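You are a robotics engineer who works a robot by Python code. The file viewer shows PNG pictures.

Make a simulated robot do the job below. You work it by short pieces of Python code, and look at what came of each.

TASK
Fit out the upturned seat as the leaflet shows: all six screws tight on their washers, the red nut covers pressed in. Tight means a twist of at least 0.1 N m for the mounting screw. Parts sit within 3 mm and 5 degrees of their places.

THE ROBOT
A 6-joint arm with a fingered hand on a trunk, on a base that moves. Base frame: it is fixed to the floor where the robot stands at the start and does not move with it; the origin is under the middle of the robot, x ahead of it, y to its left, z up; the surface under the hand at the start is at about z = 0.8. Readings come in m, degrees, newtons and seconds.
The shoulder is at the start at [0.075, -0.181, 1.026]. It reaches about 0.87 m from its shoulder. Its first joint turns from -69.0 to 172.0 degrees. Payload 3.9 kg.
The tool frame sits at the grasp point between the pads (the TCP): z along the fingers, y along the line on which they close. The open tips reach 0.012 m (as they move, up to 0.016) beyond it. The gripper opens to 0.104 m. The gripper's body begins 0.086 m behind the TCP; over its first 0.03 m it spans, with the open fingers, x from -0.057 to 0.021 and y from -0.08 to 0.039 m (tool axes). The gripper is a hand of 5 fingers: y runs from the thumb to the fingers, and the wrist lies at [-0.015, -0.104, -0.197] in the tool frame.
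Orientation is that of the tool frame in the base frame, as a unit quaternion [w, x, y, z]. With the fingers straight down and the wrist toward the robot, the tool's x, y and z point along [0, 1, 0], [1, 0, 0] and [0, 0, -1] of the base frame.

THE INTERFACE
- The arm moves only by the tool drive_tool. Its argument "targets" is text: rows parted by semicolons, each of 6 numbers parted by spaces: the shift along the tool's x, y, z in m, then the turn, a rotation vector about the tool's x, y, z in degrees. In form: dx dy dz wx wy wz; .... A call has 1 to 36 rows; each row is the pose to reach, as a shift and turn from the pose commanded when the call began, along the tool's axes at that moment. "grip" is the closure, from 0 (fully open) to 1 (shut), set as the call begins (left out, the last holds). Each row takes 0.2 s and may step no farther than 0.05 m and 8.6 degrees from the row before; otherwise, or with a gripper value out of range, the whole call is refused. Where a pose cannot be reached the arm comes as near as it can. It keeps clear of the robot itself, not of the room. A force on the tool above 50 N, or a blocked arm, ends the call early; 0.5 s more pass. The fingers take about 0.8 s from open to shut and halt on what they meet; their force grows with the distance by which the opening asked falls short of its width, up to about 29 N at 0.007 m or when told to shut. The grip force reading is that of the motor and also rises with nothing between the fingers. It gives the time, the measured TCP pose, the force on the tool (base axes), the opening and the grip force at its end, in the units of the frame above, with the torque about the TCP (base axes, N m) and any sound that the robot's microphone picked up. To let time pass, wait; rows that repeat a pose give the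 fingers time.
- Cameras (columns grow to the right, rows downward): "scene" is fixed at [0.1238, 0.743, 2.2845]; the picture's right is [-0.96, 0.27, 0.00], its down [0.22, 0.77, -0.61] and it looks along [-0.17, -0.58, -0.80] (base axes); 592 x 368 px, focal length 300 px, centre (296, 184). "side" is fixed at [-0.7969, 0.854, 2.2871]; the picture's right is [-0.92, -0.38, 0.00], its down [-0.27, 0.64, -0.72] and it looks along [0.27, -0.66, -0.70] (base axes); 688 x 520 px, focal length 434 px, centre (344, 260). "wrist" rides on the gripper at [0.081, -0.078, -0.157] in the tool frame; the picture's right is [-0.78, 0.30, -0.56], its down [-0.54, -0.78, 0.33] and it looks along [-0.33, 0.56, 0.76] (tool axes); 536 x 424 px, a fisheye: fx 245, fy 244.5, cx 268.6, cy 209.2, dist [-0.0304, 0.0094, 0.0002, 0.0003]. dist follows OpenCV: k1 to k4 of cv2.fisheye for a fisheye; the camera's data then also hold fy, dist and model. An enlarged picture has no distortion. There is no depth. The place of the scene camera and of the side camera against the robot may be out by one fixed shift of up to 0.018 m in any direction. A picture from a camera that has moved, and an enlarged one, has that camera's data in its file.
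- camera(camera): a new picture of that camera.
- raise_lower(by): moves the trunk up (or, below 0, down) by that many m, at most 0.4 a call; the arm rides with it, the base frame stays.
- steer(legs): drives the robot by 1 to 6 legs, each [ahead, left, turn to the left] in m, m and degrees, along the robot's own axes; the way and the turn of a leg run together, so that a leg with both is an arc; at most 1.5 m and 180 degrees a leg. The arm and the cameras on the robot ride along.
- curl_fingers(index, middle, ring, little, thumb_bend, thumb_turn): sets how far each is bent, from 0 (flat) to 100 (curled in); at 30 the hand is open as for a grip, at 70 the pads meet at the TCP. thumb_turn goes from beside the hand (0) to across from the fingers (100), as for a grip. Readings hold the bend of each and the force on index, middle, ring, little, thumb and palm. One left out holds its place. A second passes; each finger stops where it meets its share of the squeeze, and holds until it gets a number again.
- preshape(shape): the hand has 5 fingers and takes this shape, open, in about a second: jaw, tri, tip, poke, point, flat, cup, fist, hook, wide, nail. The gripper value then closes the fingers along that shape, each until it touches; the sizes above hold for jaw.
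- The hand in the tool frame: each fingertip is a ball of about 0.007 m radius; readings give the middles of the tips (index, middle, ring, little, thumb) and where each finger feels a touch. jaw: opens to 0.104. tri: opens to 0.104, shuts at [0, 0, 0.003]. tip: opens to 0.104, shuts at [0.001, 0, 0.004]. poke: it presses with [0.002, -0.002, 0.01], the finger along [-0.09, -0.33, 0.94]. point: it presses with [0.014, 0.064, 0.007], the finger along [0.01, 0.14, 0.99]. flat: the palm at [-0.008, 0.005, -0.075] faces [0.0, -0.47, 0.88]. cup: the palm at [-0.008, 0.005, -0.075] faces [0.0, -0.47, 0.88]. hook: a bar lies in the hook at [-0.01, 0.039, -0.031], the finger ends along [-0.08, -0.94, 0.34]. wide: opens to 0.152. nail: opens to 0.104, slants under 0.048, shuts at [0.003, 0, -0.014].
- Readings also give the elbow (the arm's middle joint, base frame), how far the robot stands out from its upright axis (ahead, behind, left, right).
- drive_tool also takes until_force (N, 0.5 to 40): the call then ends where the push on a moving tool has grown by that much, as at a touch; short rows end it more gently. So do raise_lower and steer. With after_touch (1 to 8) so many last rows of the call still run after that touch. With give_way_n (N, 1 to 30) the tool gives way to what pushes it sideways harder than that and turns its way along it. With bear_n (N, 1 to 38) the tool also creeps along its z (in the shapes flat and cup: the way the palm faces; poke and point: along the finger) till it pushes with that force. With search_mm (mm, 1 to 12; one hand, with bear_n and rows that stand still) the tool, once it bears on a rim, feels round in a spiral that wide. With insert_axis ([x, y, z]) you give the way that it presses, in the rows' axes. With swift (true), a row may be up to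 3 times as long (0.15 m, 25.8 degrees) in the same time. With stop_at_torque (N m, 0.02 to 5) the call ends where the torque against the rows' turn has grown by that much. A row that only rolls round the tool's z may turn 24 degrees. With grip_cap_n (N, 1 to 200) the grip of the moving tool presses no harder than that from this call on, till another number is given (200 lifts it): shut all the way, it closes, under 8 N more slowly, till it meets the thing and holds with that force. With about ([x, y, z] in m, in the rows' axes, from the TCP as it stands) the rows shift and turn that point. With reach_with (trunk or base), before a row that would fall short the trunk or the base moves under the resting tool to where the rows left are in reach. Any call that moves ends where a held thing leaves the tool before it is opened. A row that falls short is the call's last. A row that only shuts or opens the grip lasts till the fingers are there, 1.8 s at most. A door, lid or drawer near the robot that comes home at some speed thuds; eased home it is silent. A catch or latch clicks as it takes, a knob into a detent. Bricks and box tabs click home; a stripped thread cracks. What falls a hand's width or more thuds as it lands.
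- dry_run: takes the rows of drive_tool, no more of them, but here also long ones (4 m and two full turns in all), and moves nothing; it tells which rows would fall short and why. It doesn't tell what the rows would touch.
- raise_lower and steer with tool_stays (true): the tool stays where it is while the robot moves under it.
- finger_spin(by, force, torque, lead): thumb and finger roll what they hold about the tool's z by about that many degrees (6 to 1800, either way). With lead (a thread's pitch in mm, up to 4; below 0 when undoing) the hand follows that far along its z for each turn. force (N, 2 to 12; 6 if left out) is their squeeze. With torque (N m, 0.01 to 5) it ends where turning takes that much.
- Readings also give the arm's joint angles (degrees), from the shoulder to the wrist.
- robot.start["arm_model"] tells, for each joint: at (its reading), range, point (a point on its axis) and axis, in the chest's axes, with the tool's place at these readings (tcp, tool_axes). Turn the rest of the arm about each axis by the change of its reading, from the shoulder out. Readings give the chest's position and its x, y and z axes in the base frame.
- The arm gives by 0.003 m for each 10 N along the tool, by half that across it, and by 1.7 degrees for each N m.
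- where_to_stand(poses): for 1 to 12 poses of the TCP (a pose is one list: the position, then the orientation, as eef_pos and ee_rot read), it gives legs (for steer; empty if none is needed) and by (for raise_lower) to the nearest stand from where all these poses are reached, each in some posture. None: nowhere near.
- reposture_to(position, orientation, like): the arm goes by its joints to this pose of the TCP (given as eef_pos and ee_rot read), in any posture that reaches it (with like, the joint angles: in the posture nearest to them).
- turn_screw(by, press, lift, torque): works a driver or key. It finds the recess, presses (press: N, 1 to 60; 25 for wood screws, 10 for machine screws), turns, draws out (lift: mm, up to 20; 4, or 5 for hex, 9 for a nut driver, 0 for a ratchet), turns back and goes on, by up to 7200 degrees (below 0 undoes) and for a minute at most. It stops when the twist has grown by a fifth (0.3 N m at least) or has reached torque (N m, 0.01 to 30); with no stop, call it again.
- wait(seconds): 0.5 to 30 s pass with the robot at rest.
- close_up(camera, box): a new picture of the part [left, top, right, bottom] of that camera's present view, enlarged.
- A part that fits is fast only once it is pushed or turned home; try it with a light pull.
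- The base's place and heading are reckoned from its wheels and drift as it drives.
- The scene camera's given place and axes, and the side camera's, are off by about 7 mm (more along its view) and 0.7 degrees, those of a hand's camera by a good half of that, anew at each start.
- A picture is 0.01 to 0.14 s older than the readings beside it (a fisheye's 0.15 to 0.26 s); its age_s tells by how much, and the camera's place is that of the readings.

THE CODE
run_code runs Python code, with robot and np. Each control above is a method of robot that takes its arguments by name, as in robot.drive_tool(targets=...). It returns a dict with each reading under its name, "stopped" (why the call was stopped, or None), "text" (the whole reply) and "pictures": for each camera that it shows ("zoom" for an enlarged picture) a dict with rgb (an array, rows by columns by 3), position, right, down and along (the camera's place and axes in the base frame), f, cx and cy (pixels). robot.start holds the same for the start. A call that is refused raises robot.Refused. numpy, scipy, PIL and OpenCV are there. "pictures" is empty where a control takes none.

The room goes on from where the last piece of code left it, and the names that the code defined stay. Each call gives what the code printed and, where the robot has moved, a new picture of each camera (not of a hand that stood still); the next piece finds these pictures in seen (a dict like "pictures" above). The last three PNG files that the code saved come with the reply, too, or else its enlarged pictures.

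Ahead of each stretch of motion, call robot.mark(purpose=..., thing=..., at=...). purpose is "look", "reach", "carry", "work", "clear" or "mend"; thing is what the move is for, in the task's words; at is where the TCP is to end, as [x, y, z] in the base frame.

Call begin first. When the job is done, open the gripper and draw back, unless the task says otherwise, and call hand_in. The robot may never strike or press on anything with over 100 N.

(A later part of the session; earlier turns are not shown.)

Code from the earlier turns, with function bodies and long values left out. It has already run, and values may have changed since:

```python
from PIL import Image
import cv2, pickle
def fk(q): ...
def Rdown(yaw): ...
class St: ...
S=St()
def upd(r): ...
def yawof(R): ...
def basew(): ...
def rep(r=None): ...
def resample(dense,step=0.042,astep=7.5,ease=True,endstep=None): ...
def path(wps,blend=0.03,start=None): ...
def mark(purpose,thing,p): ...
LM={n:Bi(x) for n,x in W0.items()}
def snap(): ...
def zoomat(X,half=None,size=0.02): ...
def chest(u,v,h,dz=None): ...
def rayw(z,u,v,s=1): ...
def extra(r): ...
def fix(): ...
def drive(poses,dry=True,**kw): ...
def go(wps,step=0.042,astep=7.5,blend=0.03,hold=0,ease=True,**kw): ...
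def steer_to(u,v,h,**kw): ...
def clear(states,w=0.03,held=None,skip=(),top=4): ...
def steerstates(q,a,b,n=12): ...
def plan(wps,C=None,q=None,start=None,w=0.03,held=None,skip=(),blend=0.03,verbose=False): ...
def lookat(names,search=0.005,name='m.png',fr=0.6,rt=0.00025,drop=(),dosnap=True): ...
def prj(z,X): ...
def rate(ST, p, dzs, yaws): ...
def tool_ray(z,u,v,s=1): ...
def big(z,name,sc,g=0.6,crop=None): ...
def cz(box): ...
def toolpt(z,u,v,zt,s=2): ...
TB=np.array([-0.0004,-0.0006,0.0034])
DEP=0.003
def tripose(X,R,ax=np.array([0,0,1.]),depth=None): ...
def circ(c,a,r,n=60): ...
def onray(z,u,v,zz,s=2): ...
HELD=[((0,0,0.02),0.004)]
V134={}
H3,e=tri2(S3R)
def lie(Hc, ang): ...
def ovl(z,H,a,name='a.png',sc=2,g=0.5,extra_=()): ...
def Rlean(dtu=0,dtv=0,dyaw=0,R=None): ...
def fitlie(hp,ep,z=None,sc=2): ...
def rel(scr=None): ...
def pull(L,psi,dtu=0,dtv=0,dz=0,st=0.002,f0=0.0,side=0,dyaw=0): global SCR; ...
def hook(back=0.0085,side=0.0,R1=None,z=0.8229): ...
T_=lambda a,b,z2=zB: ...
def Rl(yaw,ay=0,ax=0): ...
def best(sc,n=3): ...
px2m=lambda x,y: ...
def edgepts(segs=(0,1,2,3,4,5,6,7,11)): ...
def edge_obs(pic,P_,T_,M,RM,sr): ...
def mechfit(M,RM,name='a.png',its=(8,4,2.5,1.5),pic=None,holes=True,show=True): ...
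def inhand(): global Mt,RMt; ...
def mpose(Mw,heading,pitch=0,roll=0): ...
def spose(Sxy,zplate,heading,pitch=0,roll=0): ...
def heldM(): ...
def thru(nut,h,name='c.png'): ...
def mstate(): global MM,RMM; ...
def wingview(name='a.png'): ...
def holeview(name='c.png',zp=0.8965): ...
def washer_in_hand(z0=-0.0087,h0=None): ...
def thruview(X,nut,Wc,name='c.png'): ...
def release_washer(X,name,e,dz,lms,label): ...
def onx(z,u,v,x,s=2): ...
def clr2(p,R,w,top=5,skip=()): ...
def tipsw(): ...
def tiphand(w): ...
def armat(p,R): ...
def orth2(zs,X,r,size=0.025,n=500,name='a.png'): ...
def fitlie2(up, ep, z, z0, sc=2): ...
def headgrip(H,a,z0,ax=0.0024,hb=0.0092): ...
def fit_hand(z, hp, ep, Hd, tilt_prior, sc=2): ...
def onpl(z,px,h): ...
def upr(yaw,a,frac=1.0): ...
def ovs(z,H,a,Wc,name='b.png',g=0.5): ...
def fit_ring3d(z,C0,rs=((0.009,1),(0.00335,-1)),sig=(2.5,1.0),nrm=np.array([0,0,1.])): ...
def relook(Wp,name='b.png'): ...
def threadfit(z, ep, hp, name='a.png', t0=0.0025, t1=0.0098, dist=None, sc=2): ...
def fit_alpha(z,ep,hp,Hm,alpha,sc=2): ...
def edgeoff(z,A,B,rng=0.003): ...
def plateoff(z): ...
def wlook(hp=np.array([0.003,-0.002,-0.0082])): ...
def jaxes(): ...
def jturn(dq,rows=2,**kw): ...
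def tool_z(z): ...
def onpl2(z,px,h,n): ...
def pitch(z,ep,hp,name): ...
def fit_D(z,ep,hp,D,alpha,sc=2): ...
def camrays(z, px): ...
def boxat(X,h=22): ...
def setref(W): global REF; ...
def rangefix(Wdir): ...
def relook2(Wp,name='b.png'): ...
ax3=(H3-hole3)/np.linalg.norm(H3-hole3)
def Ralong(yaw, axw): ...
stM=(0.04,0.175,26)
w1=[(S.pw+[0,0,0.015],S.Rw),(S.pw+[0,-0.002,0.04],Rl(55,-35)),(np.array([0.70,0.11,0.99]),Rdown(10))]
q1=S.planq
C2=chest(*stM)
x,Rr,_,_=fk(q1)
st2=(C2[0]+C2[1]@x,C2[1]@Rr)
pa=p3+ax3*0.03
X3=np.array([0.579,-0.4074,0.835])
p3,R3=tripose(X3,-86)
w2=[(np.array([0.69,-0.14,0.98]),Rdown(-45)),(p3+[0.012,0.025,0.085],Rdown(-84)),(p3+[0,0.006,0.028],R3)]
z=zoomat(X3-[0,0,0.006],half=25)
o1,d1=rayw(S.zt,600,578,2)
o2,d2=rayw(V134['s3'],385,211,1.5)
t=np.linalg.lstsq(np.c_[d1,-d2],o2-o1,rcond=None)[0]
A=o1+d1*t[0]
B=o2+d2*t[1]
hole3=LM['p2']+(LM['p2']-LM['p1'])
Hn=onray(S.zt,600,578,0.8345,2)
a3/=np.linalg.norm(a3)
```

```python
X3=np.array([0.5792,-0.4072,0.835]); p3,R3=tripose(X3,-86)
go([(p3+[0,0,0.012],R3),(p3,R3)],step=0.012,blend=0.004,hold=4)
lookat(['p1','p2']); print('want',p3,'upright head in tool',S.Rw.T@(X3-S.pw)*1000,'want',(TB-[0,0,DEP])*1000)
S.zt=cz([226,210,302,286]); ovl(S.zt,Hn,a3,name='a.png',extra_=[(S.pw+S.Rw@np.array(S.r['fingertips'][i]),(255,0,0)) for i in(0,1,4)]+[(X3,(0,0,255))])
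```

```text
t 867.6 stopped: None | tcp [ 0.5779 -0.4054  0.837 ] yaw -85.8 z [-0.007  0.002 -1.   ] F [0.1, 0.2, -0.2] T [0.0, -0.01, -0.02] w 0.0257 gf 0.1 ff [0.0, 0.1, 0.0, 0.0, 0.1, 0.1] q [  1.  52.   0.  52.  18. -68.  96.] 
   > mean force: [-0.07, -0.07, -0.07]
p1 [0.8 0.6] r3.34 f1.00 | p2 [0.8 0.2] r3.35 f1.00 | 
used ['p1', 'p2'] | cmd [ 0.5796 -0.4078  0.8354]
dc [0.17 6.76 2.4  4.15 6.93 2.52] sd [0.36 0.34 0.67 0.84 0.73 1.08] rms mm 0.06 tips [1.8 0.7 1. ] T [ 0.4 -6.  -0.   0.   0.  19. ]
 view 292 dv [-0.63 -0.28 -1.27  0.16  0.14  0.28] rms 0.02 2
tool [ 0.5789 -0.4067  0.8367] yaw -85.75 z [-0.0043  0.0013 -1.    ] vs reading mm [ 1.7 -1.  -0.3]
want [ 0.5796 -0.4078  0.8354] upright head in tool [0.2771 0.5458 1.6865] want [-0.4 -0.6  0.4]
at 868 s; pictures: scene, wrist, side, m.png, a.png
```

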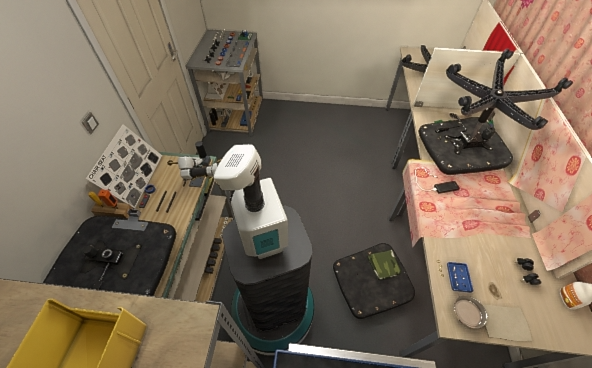

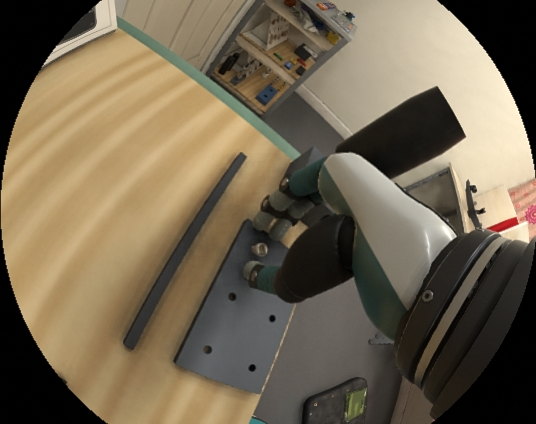

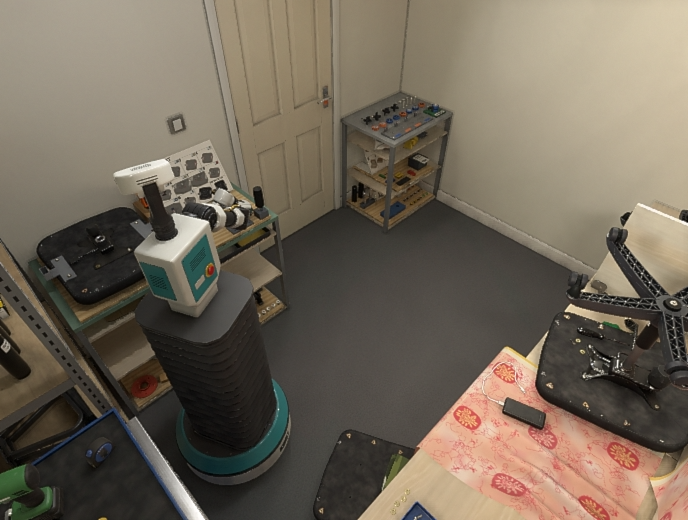

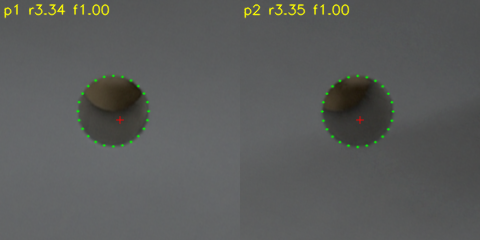

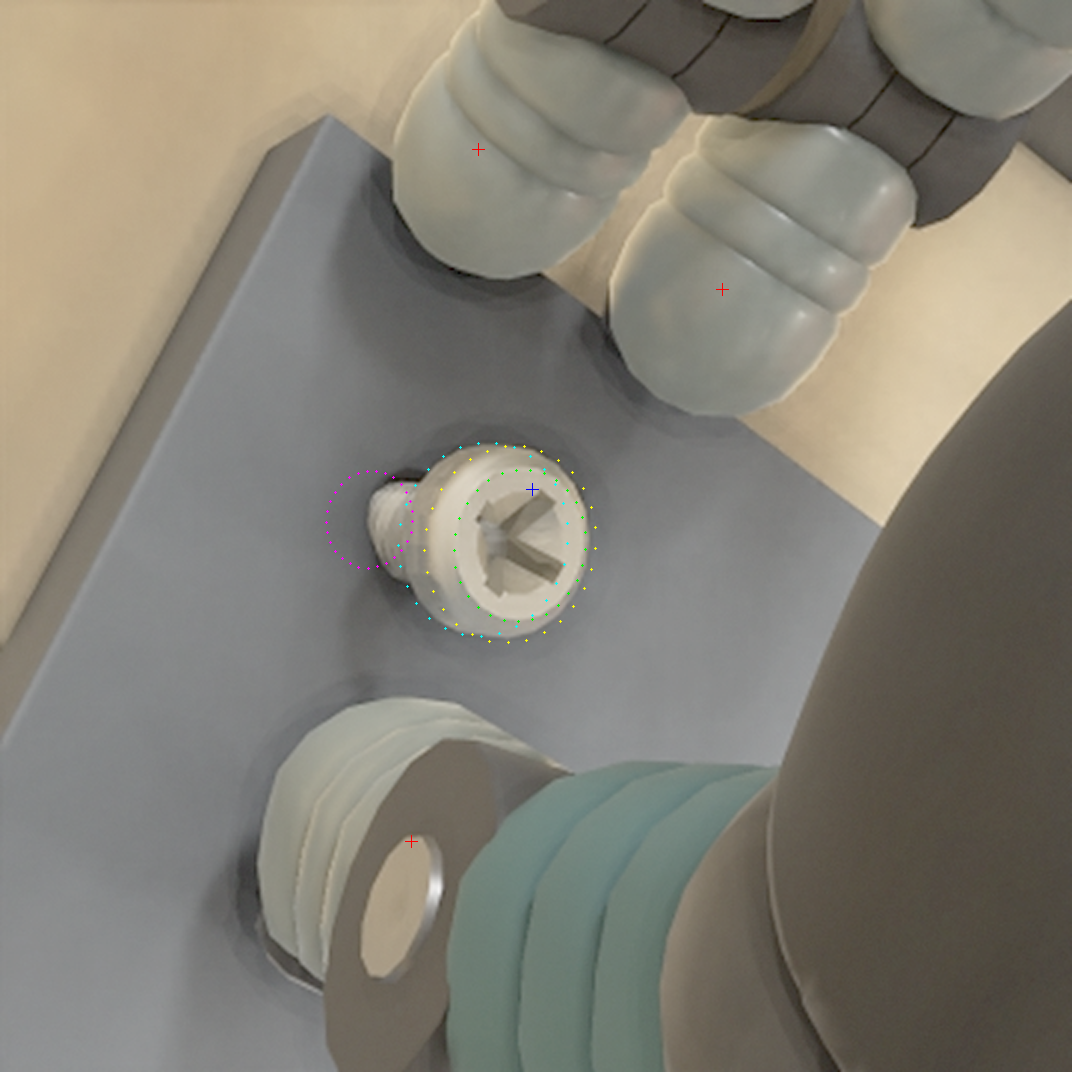

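```python
p=S.pw+[0.0004,-0.0008,-0.0011]; R0=S.Rw.copy()
drive([(p,R0)]*2,dry=False)
r=drive([(p,R0)]*3,dry=False,grip=1.0,grip_cap_n=3); print(r['fingertips'])
lookat(['p1','p2'])
S.zt=cz([226,210,302,286]); ovl(S.zt,X3,np.array([0,0,-1.]),name='a.png',extra_=[(S.pw+S.Rw@np.array(S.r['fingertips'][i]),(255,0,0)) for i in(0,1,4)])
```

```text
t 868.2 stopped: None | tcp [ 0.5772 -0.4063  0.8367] yaw -85.8 z [-0.007  0.004 -1.   ] F [-0.7, 0.0, -0.1] T [0.01, -0.02, 0.0] w 0.0257 gf 0.1 ff [0.0, 0.0, 0.0, 0.1, 0.0, 0.1] q [  1.  52.   0.  52.  17. -68.  96.] 
t 869.8 stopped: None | tcp [ 0.5771 -0.4064  0.8368] yaw -85.8 z [-0.007  0.002 -1.   ] F [0.1, -0.4, -0.3] T [-0.02, 0.03, -0.03] w 0.0022 gf 2.8 ff [1.2, 3.1, 0.0, 0.2, 3.3, 0.1] q [  1.  52.   0.  52.  17. -68.  96.] 
   > mean force: [0.03, -0.06, 0.06]
   > touch: [[0.0032, 0.0042, 0.0027], [-0.005, 0.0052, 0.0042], -, -, [0.0003, -0.0035, 0.0045]]
[[0.0089, 0.0062, 0.0046], [-0.0084, 0.0074, 0.0033], [-0.0246, -0.0069, -0.0603], [-0.0373, -0.0079, -0.0658], [-0.0001, -0.0104, 0.0023]]
p1 [0.  0.3] r3.32 f1.00 | p2 [0.1 0.2] r3.31 f1.00 | 
used ['p1', 'p2'] | cmd [ 0.5793 -0.4075  0.8356]
dc [0.17 6.76 2.4  4.16 6.93 2.52] sd [0.36 0.34 0.67 0.84 0.73 1.08] rms mm 0.06 tips [1.8 0.7 1. ] T [ 0.5 -5.8 -0.   0.   0.  18.3]
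 view 293 dv [-0.16 -0.18 -0.45 -0.44 -0.03 -0.81] rms 0.01 2
tool [ 0.5789 -0.4071  0.8352] yaw -85.78 z [-0.0048  0.0009 -1.    ] vs reading mm [ 1.9 -0.6 -1.6]
at 870 s; pictures: scene, wrist, side, m.png, a.png
```

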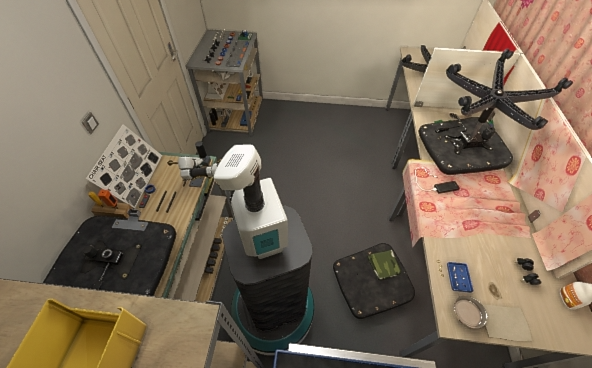

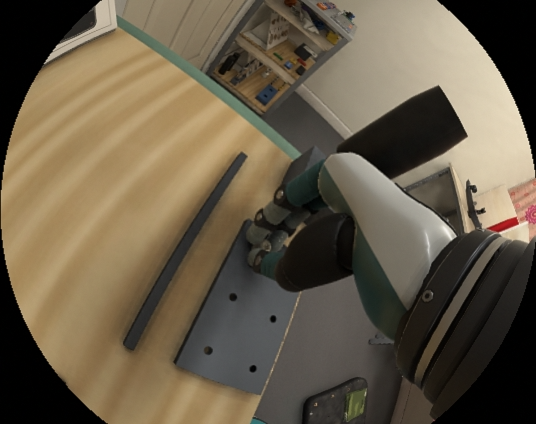

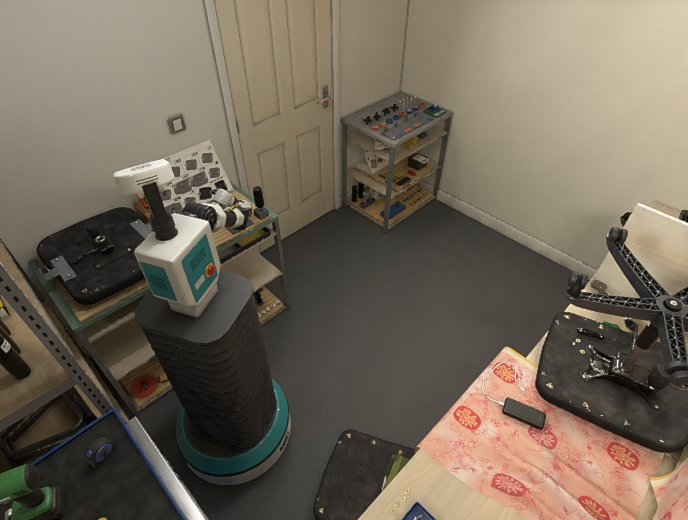

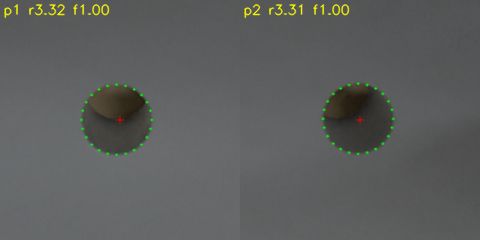

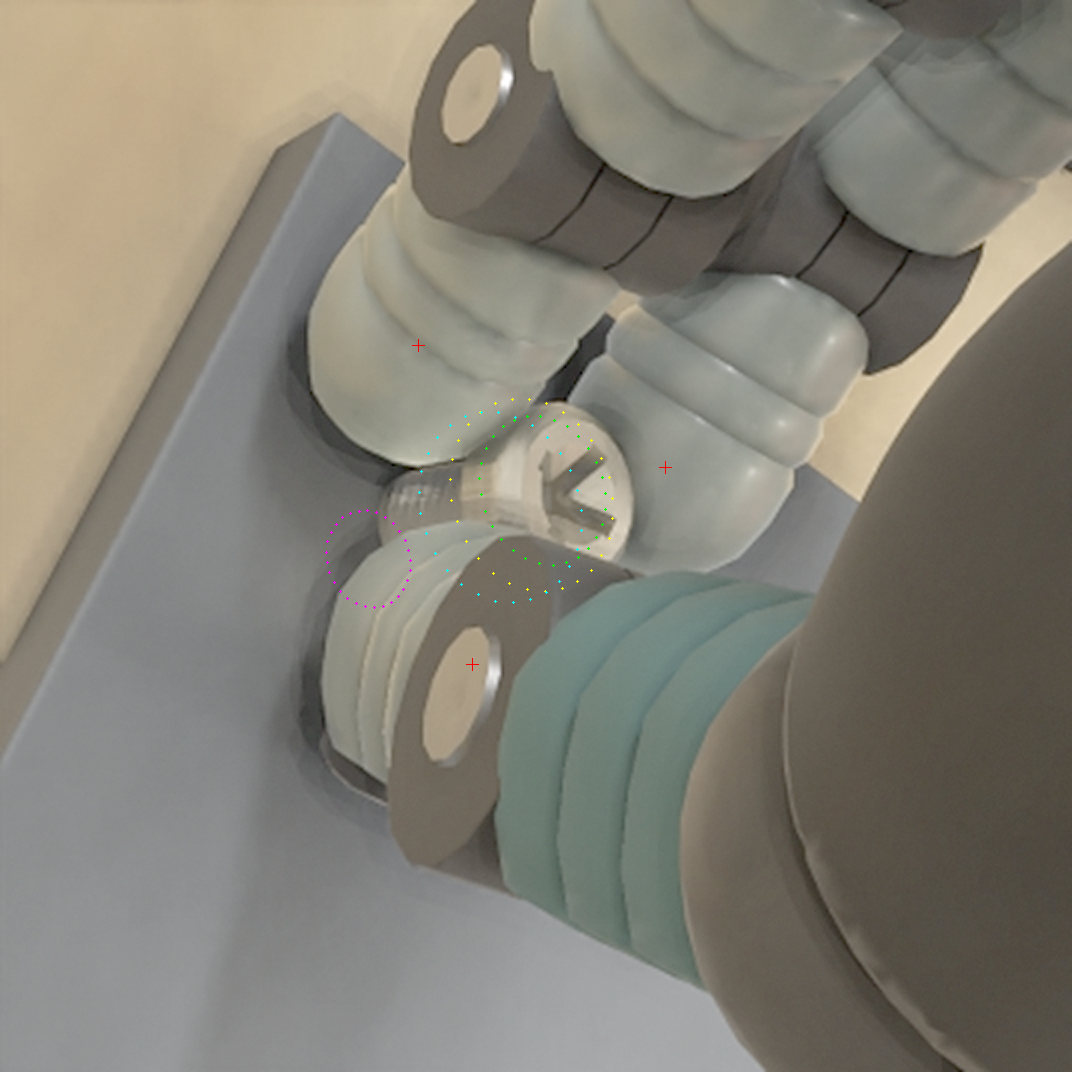

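```python
mark('carry','screw into the mechanism\'s left hole',S.pw+[0,0,0.026]); p0=S.pw.copy(); R0=S.Rw.copy()
r=drive([(p0+[0.0003,0,z],R0) for z in(0.002,0.005,0.010,0.017,0.023,0.026,0.026,0.026,0.026)],dry=False); print(r['fingertips'])
lookat(['p1','p2']); S.zs=cz([226,210,302,286]); big(S.zs,'a.png',2,0.6)
```

```text
t 871.7 stopped: None | tcp [ 0.5778 -0.4065  0.8618] yaw -85.8 z [-0.007  0.002 -1.   ] F [0.4, 0.2, 0.3] T [0.0, 0.03, -0.02] w 0.0019 gf 3.5 ff [1.2, 2.7, 0.0, 0.0, 3.0, 0.0] q [ -4.  56.   0.  59.  22. -71.  99.] 
   > mean force: [0.33, 0.08, -0.26]
   > touch: [[0.0038, 0.0043, 0.0028], [-0.005, 0.005, 0.0027], -, -, [0.0001, -0.0037, 0.0038]]
[[0.0083, 0.0057, 0.0047], [-0.0084, 0.0074, 0.0033], [-0.0252, -0.0066, -0.06], [-0.0373, -0.0079, -0.0658], [0.001, -0.0099, 0.0027]]
p1 [-1.5  0. ] r3.32 f1.00 | p2 [-1.6 -0.1] r3.32 f1.00 | 
used ['p1', 'p2'] | cmd [ 0.5792 -0.4071  0.8612]
dc [0.17 6.76 2.4  4.16 6.93 2.52] sd [0.36 0.34 0.67 0.84 0.73 1.08] rms mm 0.06 tips [1.8 0.7 1. ] T [ 0.8 -5.9 -0.   0.   0.  18.6]
 view 294 dv [ 0.84 -0.01 -0.22  0.1  -1.23  0.36] rms 0.00 2
tool [ 0.5791 -0.4071  0.8614] yaw -85.75 z [-0.0029  0.0001 -1.    ] vs reading mm [ 1.  -0.5 -0.4]
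at 872 s; pictures: scene, wrist, side, m.png, a.png
```

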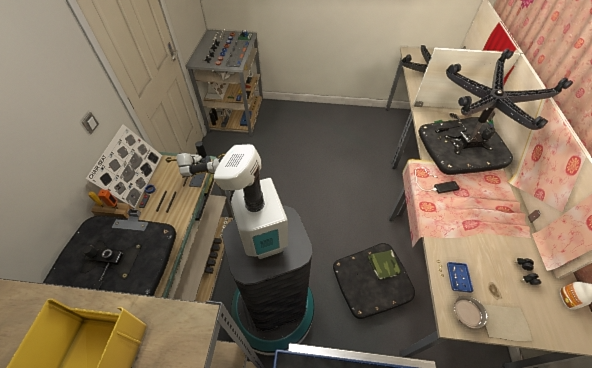

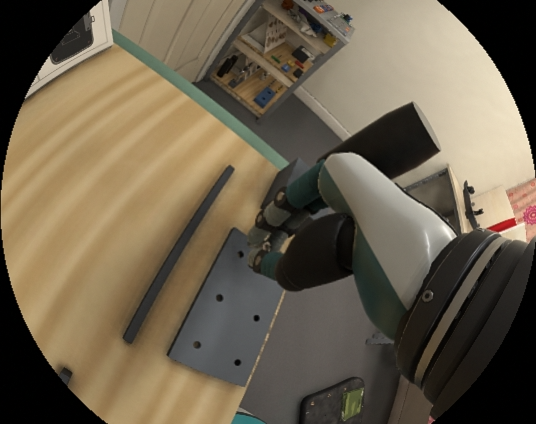

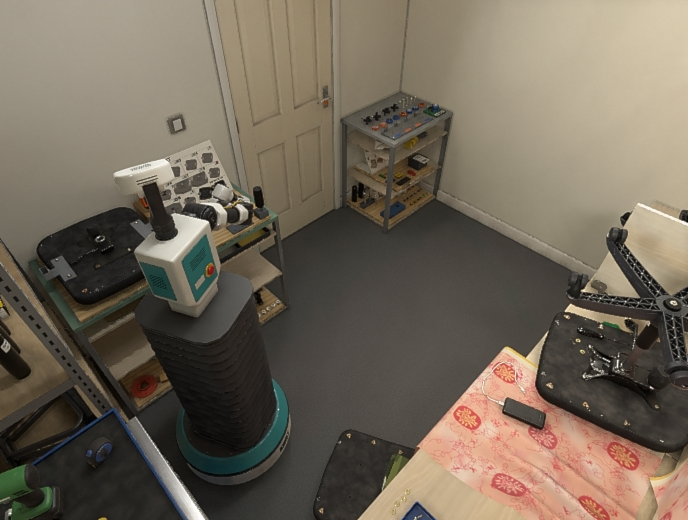

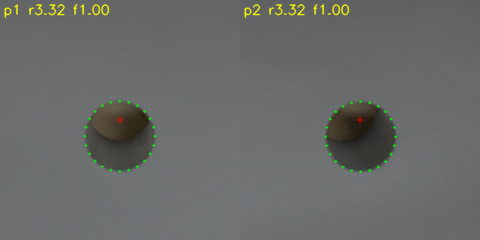

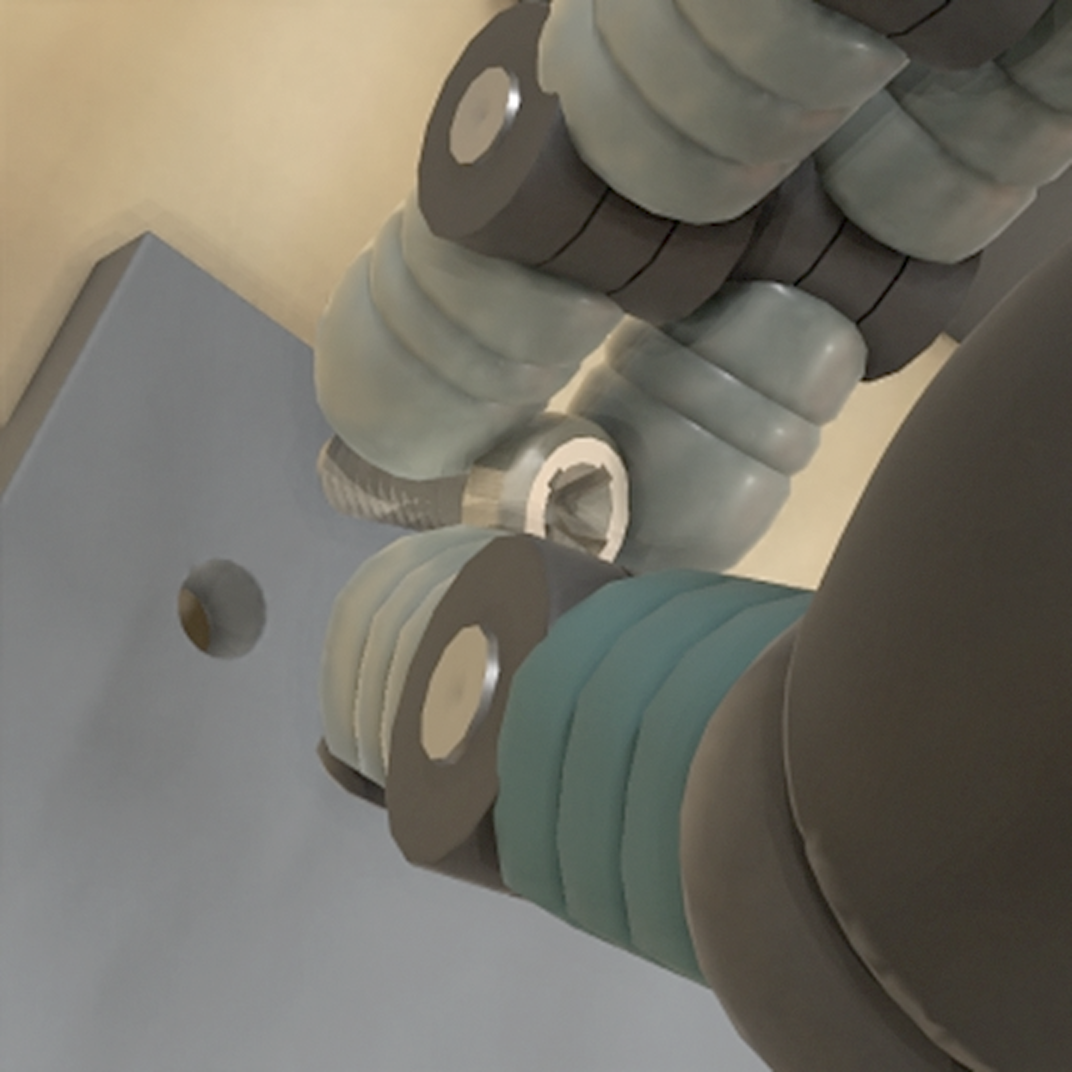

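```python
def fit_len(z,hp,ep,zh,L=0.0203,sc=2):
    H=toolpt(z,*hp,zh,sc); o,d=tool_ray(z,*ep,sc); d=d/np.linalg.norm(d); b=d@(o-H); t=-b+np.sqrt(b*b-((o-H)@(o-H)-L*L)); E=o+d*t; a=(E-H)/L
    print('H',(H*1000).round(2),'E',(E*1000).round(2),'axis',a.round(3),'tilt',np.degrees(np.arccos(a[2])).round(1)); return H,a,E
Ht,at,Et=fit_len(S.zs,(579,507),(347,466),0.0003)
def ovh(z,H,a,name='a.png',W=None,g=0.6):
    v=cv2.resize(np.clip(255*(z['rgb']/255.)**g,0,255).astype('uint8'),None,fx=2,fy=2,interpolation=cv2.INTER_CUBIC); Hw=S.pw+S.Rw@H; aw=S.Rw@a; up=np.array([0,0,1.])
    L=[(Hw,aw,0.0041,(0,255,0)),(Hw+aw*0.0044,aw,0.0056,(0,255,255)),(Hw+aw*0.0203,aw,0.0022,(255,0,0)),(Hw+aw*0.0188,aw,0.003,(255,255,0))]
    if W is not None: L+=[(W,up,0.009,(255,0,255)),(W,up,0.00335,(255,0,255))]
    for c,ax,r,col in L:
        for p in circ(c,ax,r,36): q=(prj(z,p)+.5)*2-.5; cv2.circle(v,(int(round(q[0])),int(round(q[1]))),1,col,-1)
    Image.fromarray(v).save(name)
zs_=cz([238,226,282,270]); ovh(zs_,Ht,at)
```

```text
H [-2.28  0.44  0.3 ] E [ 4.23  4.46 19.1 ] axis [0.321 0.198 0.926] tilt 22.1
at 872 s; pictures: a.png
```

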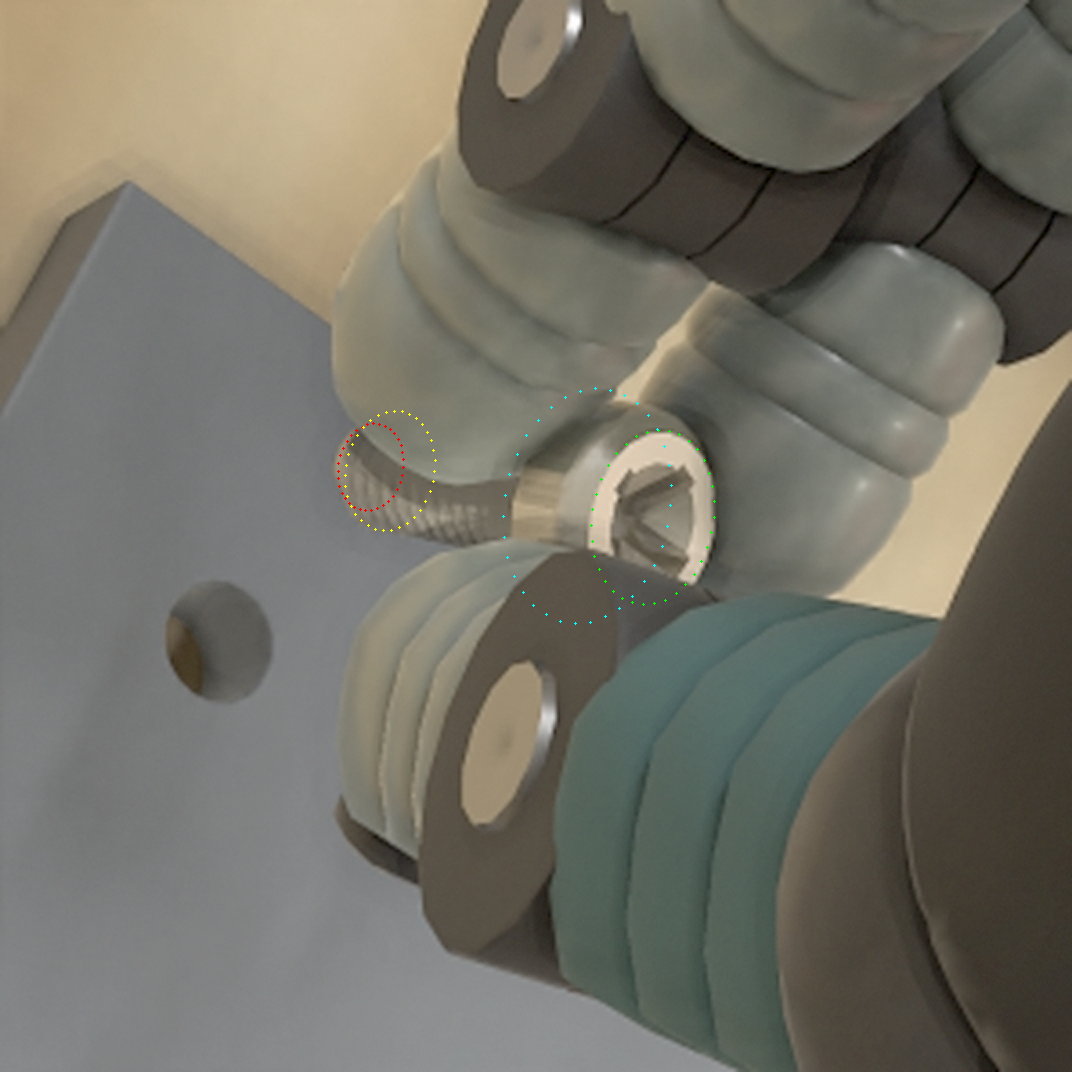

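```python
r=upd(robot.wait(seconds=1.2)); rep(); extra(r)
snap(); fix(); zs2_=cz([238,226,282,270]); ovh(zs2_,Ht,at)
g1=zs_['rgb'].astype('f4').mean(2); g2=zs2_['rgb'].astype('f4').mean(2)
for n,(x,y,h) in {'head':(326,252,36),'end':(186,245,22)}.items():
    m=cv2.matchTemplate(g2[y-h-15:y+h+15,x-h-15:x+h+15],g1[y-h:y+h,x-h:x+h],cv2.TM_CCOEFF_NORMED); print(n,np.array(cv2.minMaxLoc(m)[3])-15,round(m.max(),2))
```

```text
t 872.9 stopped: None | tcp [ 0.5781 -0.4064  0.8617] yaw -85.8 z [-0.007  0.002 -1.   ] F [-0.5, -0.4, 0.5] T [0.01, -0.01, 0.01] w 0.0019 gf 3.1 ff [1.2, 2.8, 0.1, 0.0, 3.1, 0.1] q [ -4.  56.   0.  59.  22. -71.  99.] 
   > mean force: [-0.05, 0.03, -0.1]
   > touch: [[0.0034, 0.0032, 0.0021], [-0.0051, 0.0056, 0.0033], -, -, [0.0003, -0.0037, 0.0035]]
tool [ 0.578  -0.4069  0.8615] yaw -85.77 z [-0.0041  0.0002 -1.    ] vs reading mm [-0.1 -0.5 -0.2]
head [0 0] 1.0
end [0 0] 1.0
at 873 s; pictures: scene, wrist, side, a.png
```

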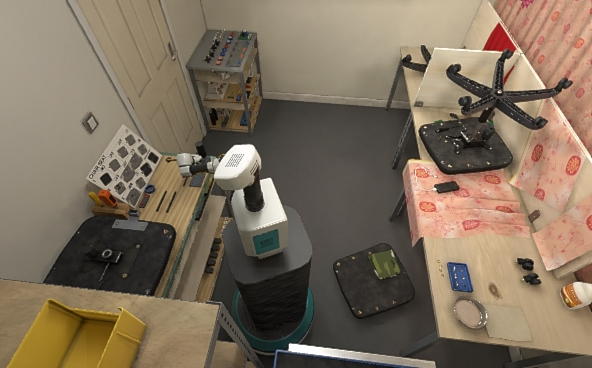

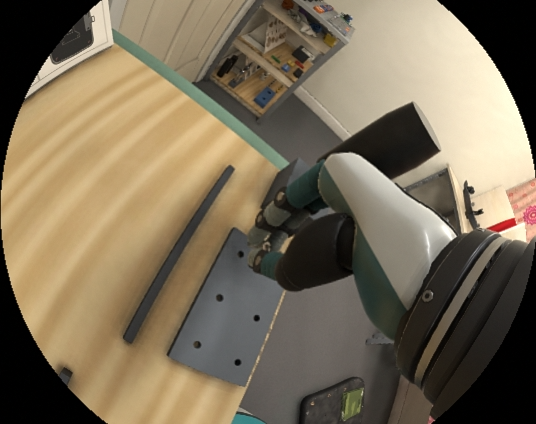

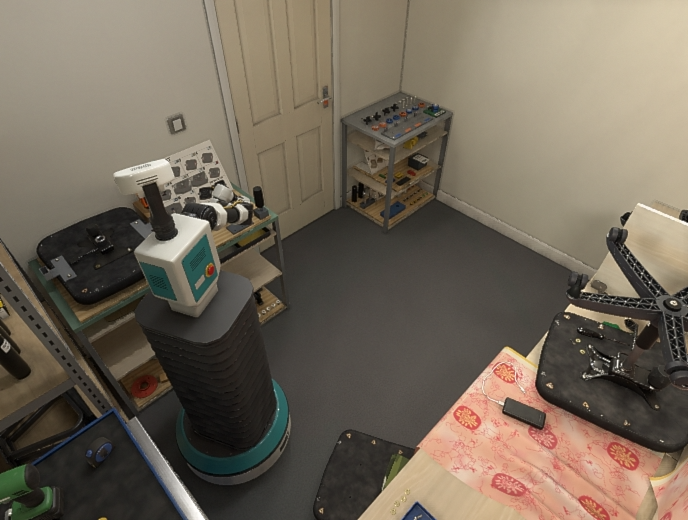

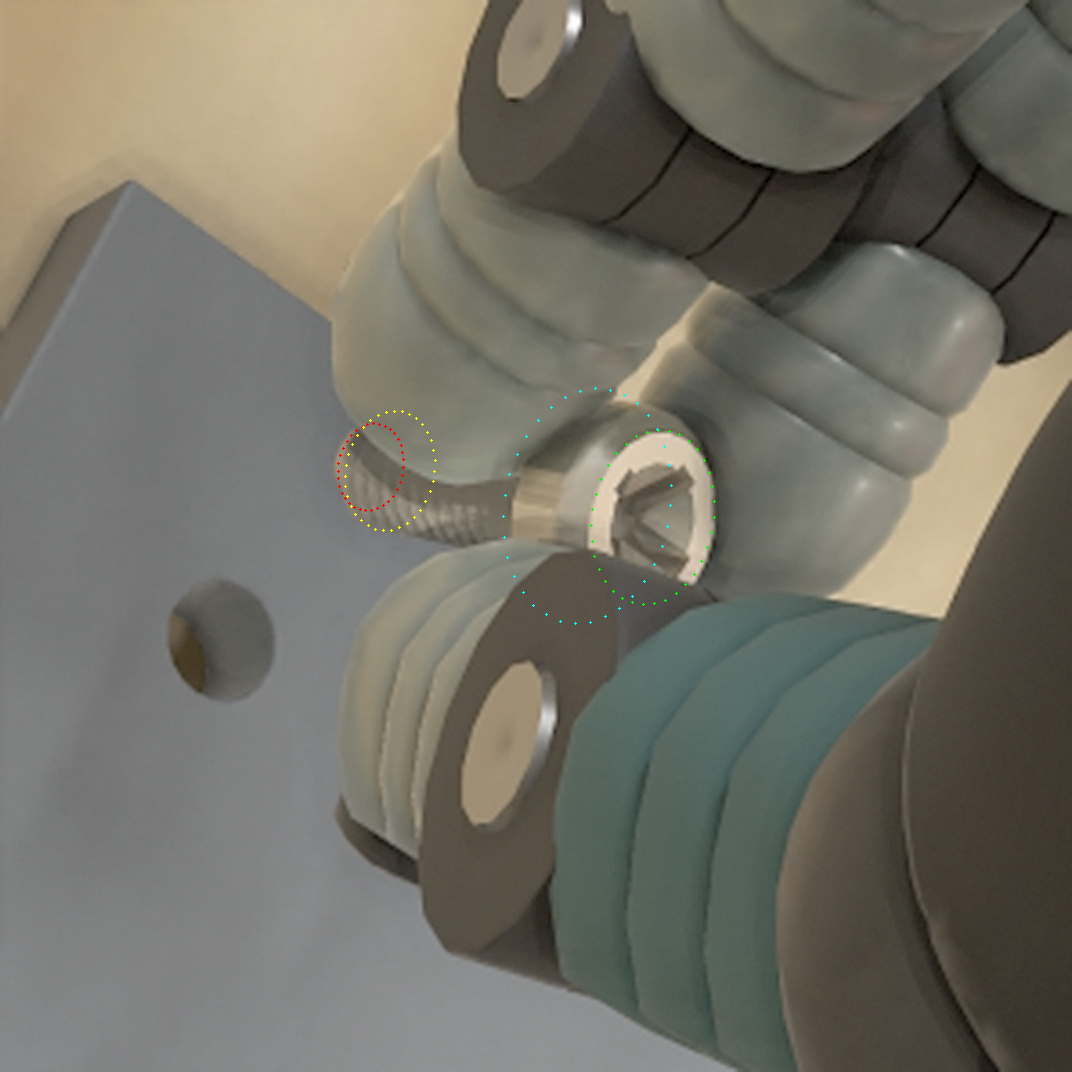

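```python
WL=np.array([0.6866,0.3067,0.8979]); ST=np.array([list(basew())])
for yw in(30,45,60,75,90):
    R=upr(yw,at,0.9); p=WL-R@Et; print(yw,rate(ST,p,[-0.004,0.04],[R])[0].round())
RT=upr(70,at,0.9); pT=WL+[0,0,0.012]-RT@Et
for via in([(S.pw+[0.03,0.04,0.04],Rdown(-82)),(np.array([0.68,-0.14,0.975]),Rdown(-45)),(np.array([0.70,0.05,0.975]),Rdown(-5)),(np.array([0.665,0.22,0.965]),upr(45,at,0.6)),(pT+[0,0,0.02],RT),(pT,RT)],):
    print(plan(via,w=0.006,held=HELD,blend=0.03)); wc=via
```

```text
30 [10.]
45 [12.]
60 [14.]
75 [16.]
90 [19.]
n 25 margin 16 err 0.0001 elbow_z 1.06 maxdq 8 det -40..-16 q [ 43.  -7.   0.  59.   1. -72. -46.]
    seat 0.013(held@24), lift 0.032(hand7@0), table 0.035(held@0), liftbase 0.051(tip@0)
at 873 s; pictures: none, as the robot has not moved
```

```python
RT=upr(75,at,0.9); pT=WL+[0,0,0.012]-RT@Et
wc=wc[:3]+[(np.array([0.665,0.22,0.965]),upr(48,at,0.6)),(pT+[0,0,0.02],RT),(pT,RT)]
ps=resample(path(wc,0.03,(S.pw,S.Rw)),0.031,6.0,True); print(len(ps))
mark('carry','screw into the mechanism\'s left hole',pT-[0,0,0.015])
drive(ps+[ps[-1]]*min(3,36-len(ps)))
print(S.r['fingertips'])
lookat(['CL','HLn2','HLf2','CR'])
S.zs=cz([226,216,286,276]); ovh(S.zs,Ht,at,W=WL)
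```

```text
33
t 880.9 stopped: None | tcp [0.6881 0.3064 0.9298] yaw 73.2 z [ 0.234 -0.248 -0.94 ] F [1.4, 0.5, -1.2] T [-0.02, 0.03, 0.0] w 0.0009 gf 2.8 ff [1.5, 3.2, 0.0, 0.1, 3.3, 0.1] q [ 43.  -6.   0.  60.   4. -73. -51.] 
   > mean force: [-0.07, -0.07, 0.05]
   > touch: [[0.0048, 0.0044, 0.0028], [-0.005, 0.0054, 0.0037], -, -, [0.0, -0.0038, 0.0033]]
[[0.0083, 0.0057, 0.0047], [-0.0084, 0.0074, 0.0033], [-0.0256, -0.006, -0.0614], [-0.0371, -0.0082, -0.0683], [0.0001, -0.0091, 0.0024]]
CL [-1.8 -4.1] r3.57 f1.00 | HLn2 [-2.3 -3.9] r4.30 f0.88 | 
used ['CL', 'HLn2'] | cmd [0.6848 0.3063 0.9299]
dc [0.21 6.78 2.52 4.17 6.96 2.56] sd [0.36 0.34 0.67 0.83 0.72 1.06] rms mm 0.06 tips [1.9 0.7 1. ] T [ 1.4 -4.5 -0.   0.   0.  17.1]
 view 296 dv [ 0.46  2.23  0.37  2.53  0.33 -0.03] rms 0.01 2
tool [0.691  0.3075 0.9304] yaw 73.04 z [ 0.2301 -0.2452 -0.9418] vs reading mm [1.9 0.6 0.5]
at 881 s; pictures: scene, wrist, side, m.png, a.png
```

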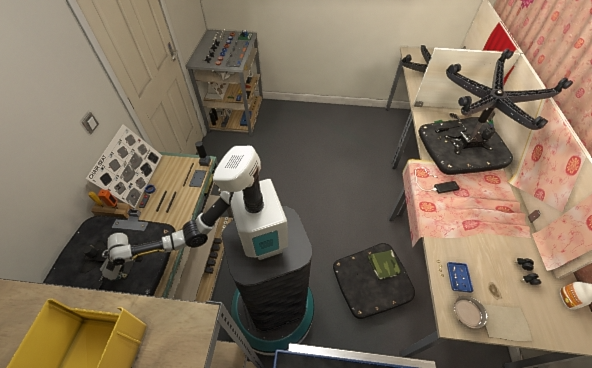

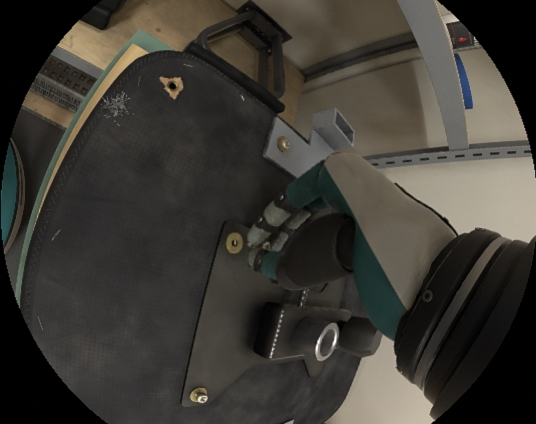

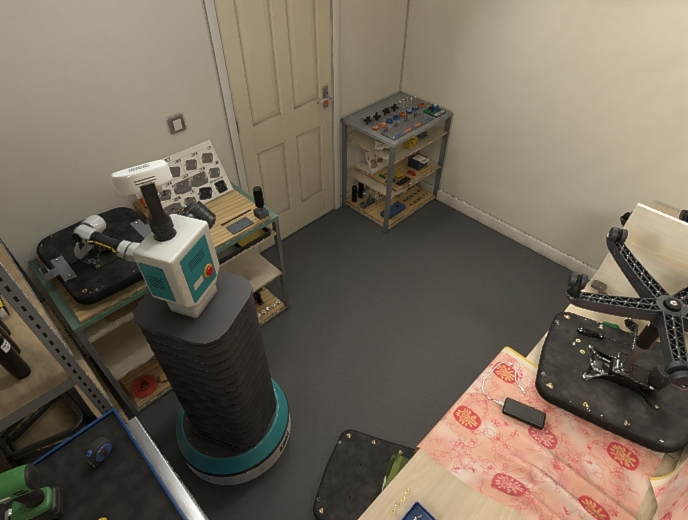

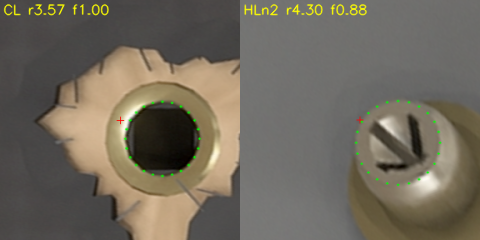

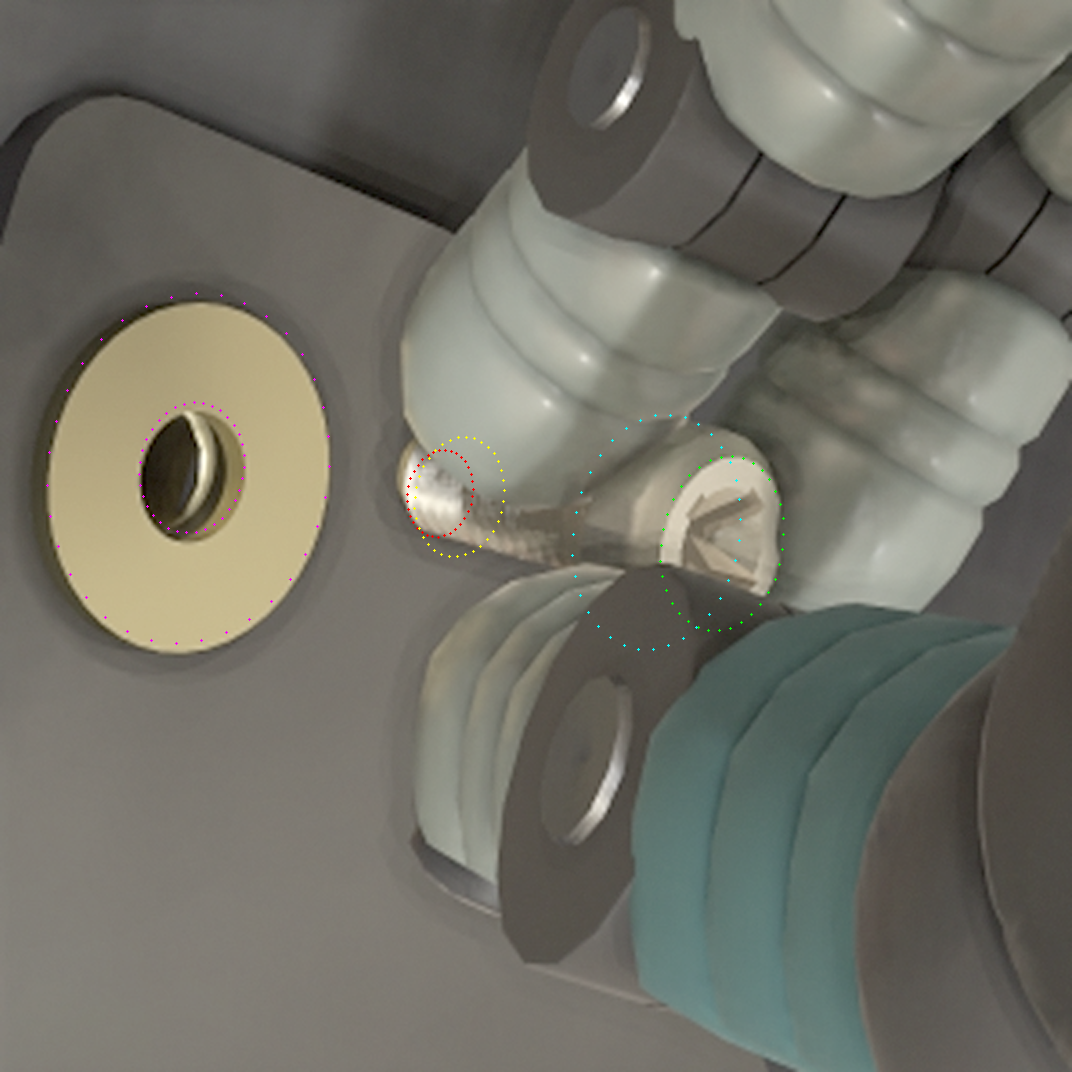

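```python
import inspect
snap(); fix()
z=S.zs=cz([226,216,286,276])
H2,a2,E2=fit_len(z,(722,541),(432,488),Ht[2])
C,f=fit_ring3d(z,WL); print(C,f,(C-WL)*1000)
ovh(z,H2,a2,W=WL)
big(z,'b.png',2)
print('end world',S.pw+S.Rw@E2,'axis world',S.Rw@a2)
print(S.r['text'][:1500])
```

```text
tool [0.6906 0.3049 0.93  ] yaw 73.03 z [ 0.2304 -0.2476 -0.9411] vs reading mm [ 1.5 -2.   0.1]
H [-2.2   0.51  0.3 ] E [ 4.81  4.39 18.95] axis [0.345 0.191 0.919] tilt 23.3
[0.6867 0.3037 0.897 ] -34.71268117855505 [ 0.1487 -3.0477 -0.8871]
end world [0.6918 0.3054 0.91  ] axis world [-0.0545  0.0318 -0.998 ]
clock: 880.9
eef_pos: [0.7547, 0.0176, 0.9299]
ee_rot: [0.11, 0.323, 0.93, -0.134]
force: [1.4, 0.5, -1.2]
mean force: [-0.07, -0.07, 0.05]
wrist_torque: [-0.02, 0.03, 0.0]
grip_width: 0.0009
grip_force: 2.8
shape: tri
bend: [70.0, 69.0, 99.0, 100.0, 69.0, 100.0]
finger forces: [1.5, 3.2, 0.0, 0.1, 3.3, 0.1]
fingertips: [[0.0083, 0.0057, 0.0047], [-0.0084, 0.0074, 0.0033], [-0.0256, -0.006, -0.0614], [-0.0371, -0.0082, -0.0683], [0.0001, -0.0091, 0.0024]]
touch: [[0.0048, 0.0044, 0.0028], [-0.005, 0.0054, 0.0037], -, -, [0.0, -0.0038, 0.0033]]
joint angles: [42.9, -6.1, 0.0, 60.4, 4.1, -73.4, -51.2]
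elbow: [0.3663, 0.0215, 1.113]
joints allow a turn about the tool's z of: [50.0, -30.0]
trunk travel left (down, up): [-0.433, 0.024]
robot x, y, heading: [0.1027, 0.1504, 3.0]
stands out: [0.696, 0.314, 0.284, 0.284]
chest position: [0.0772, 0.1486, 1.33]
chest axes: [[0.9985, 0.0546, -0.0038], [-0.0546, 0.9985, 0.0017], [0.0039, -0.0015, 1.0]]
at 881 s; pictures: a.png, b.png
```

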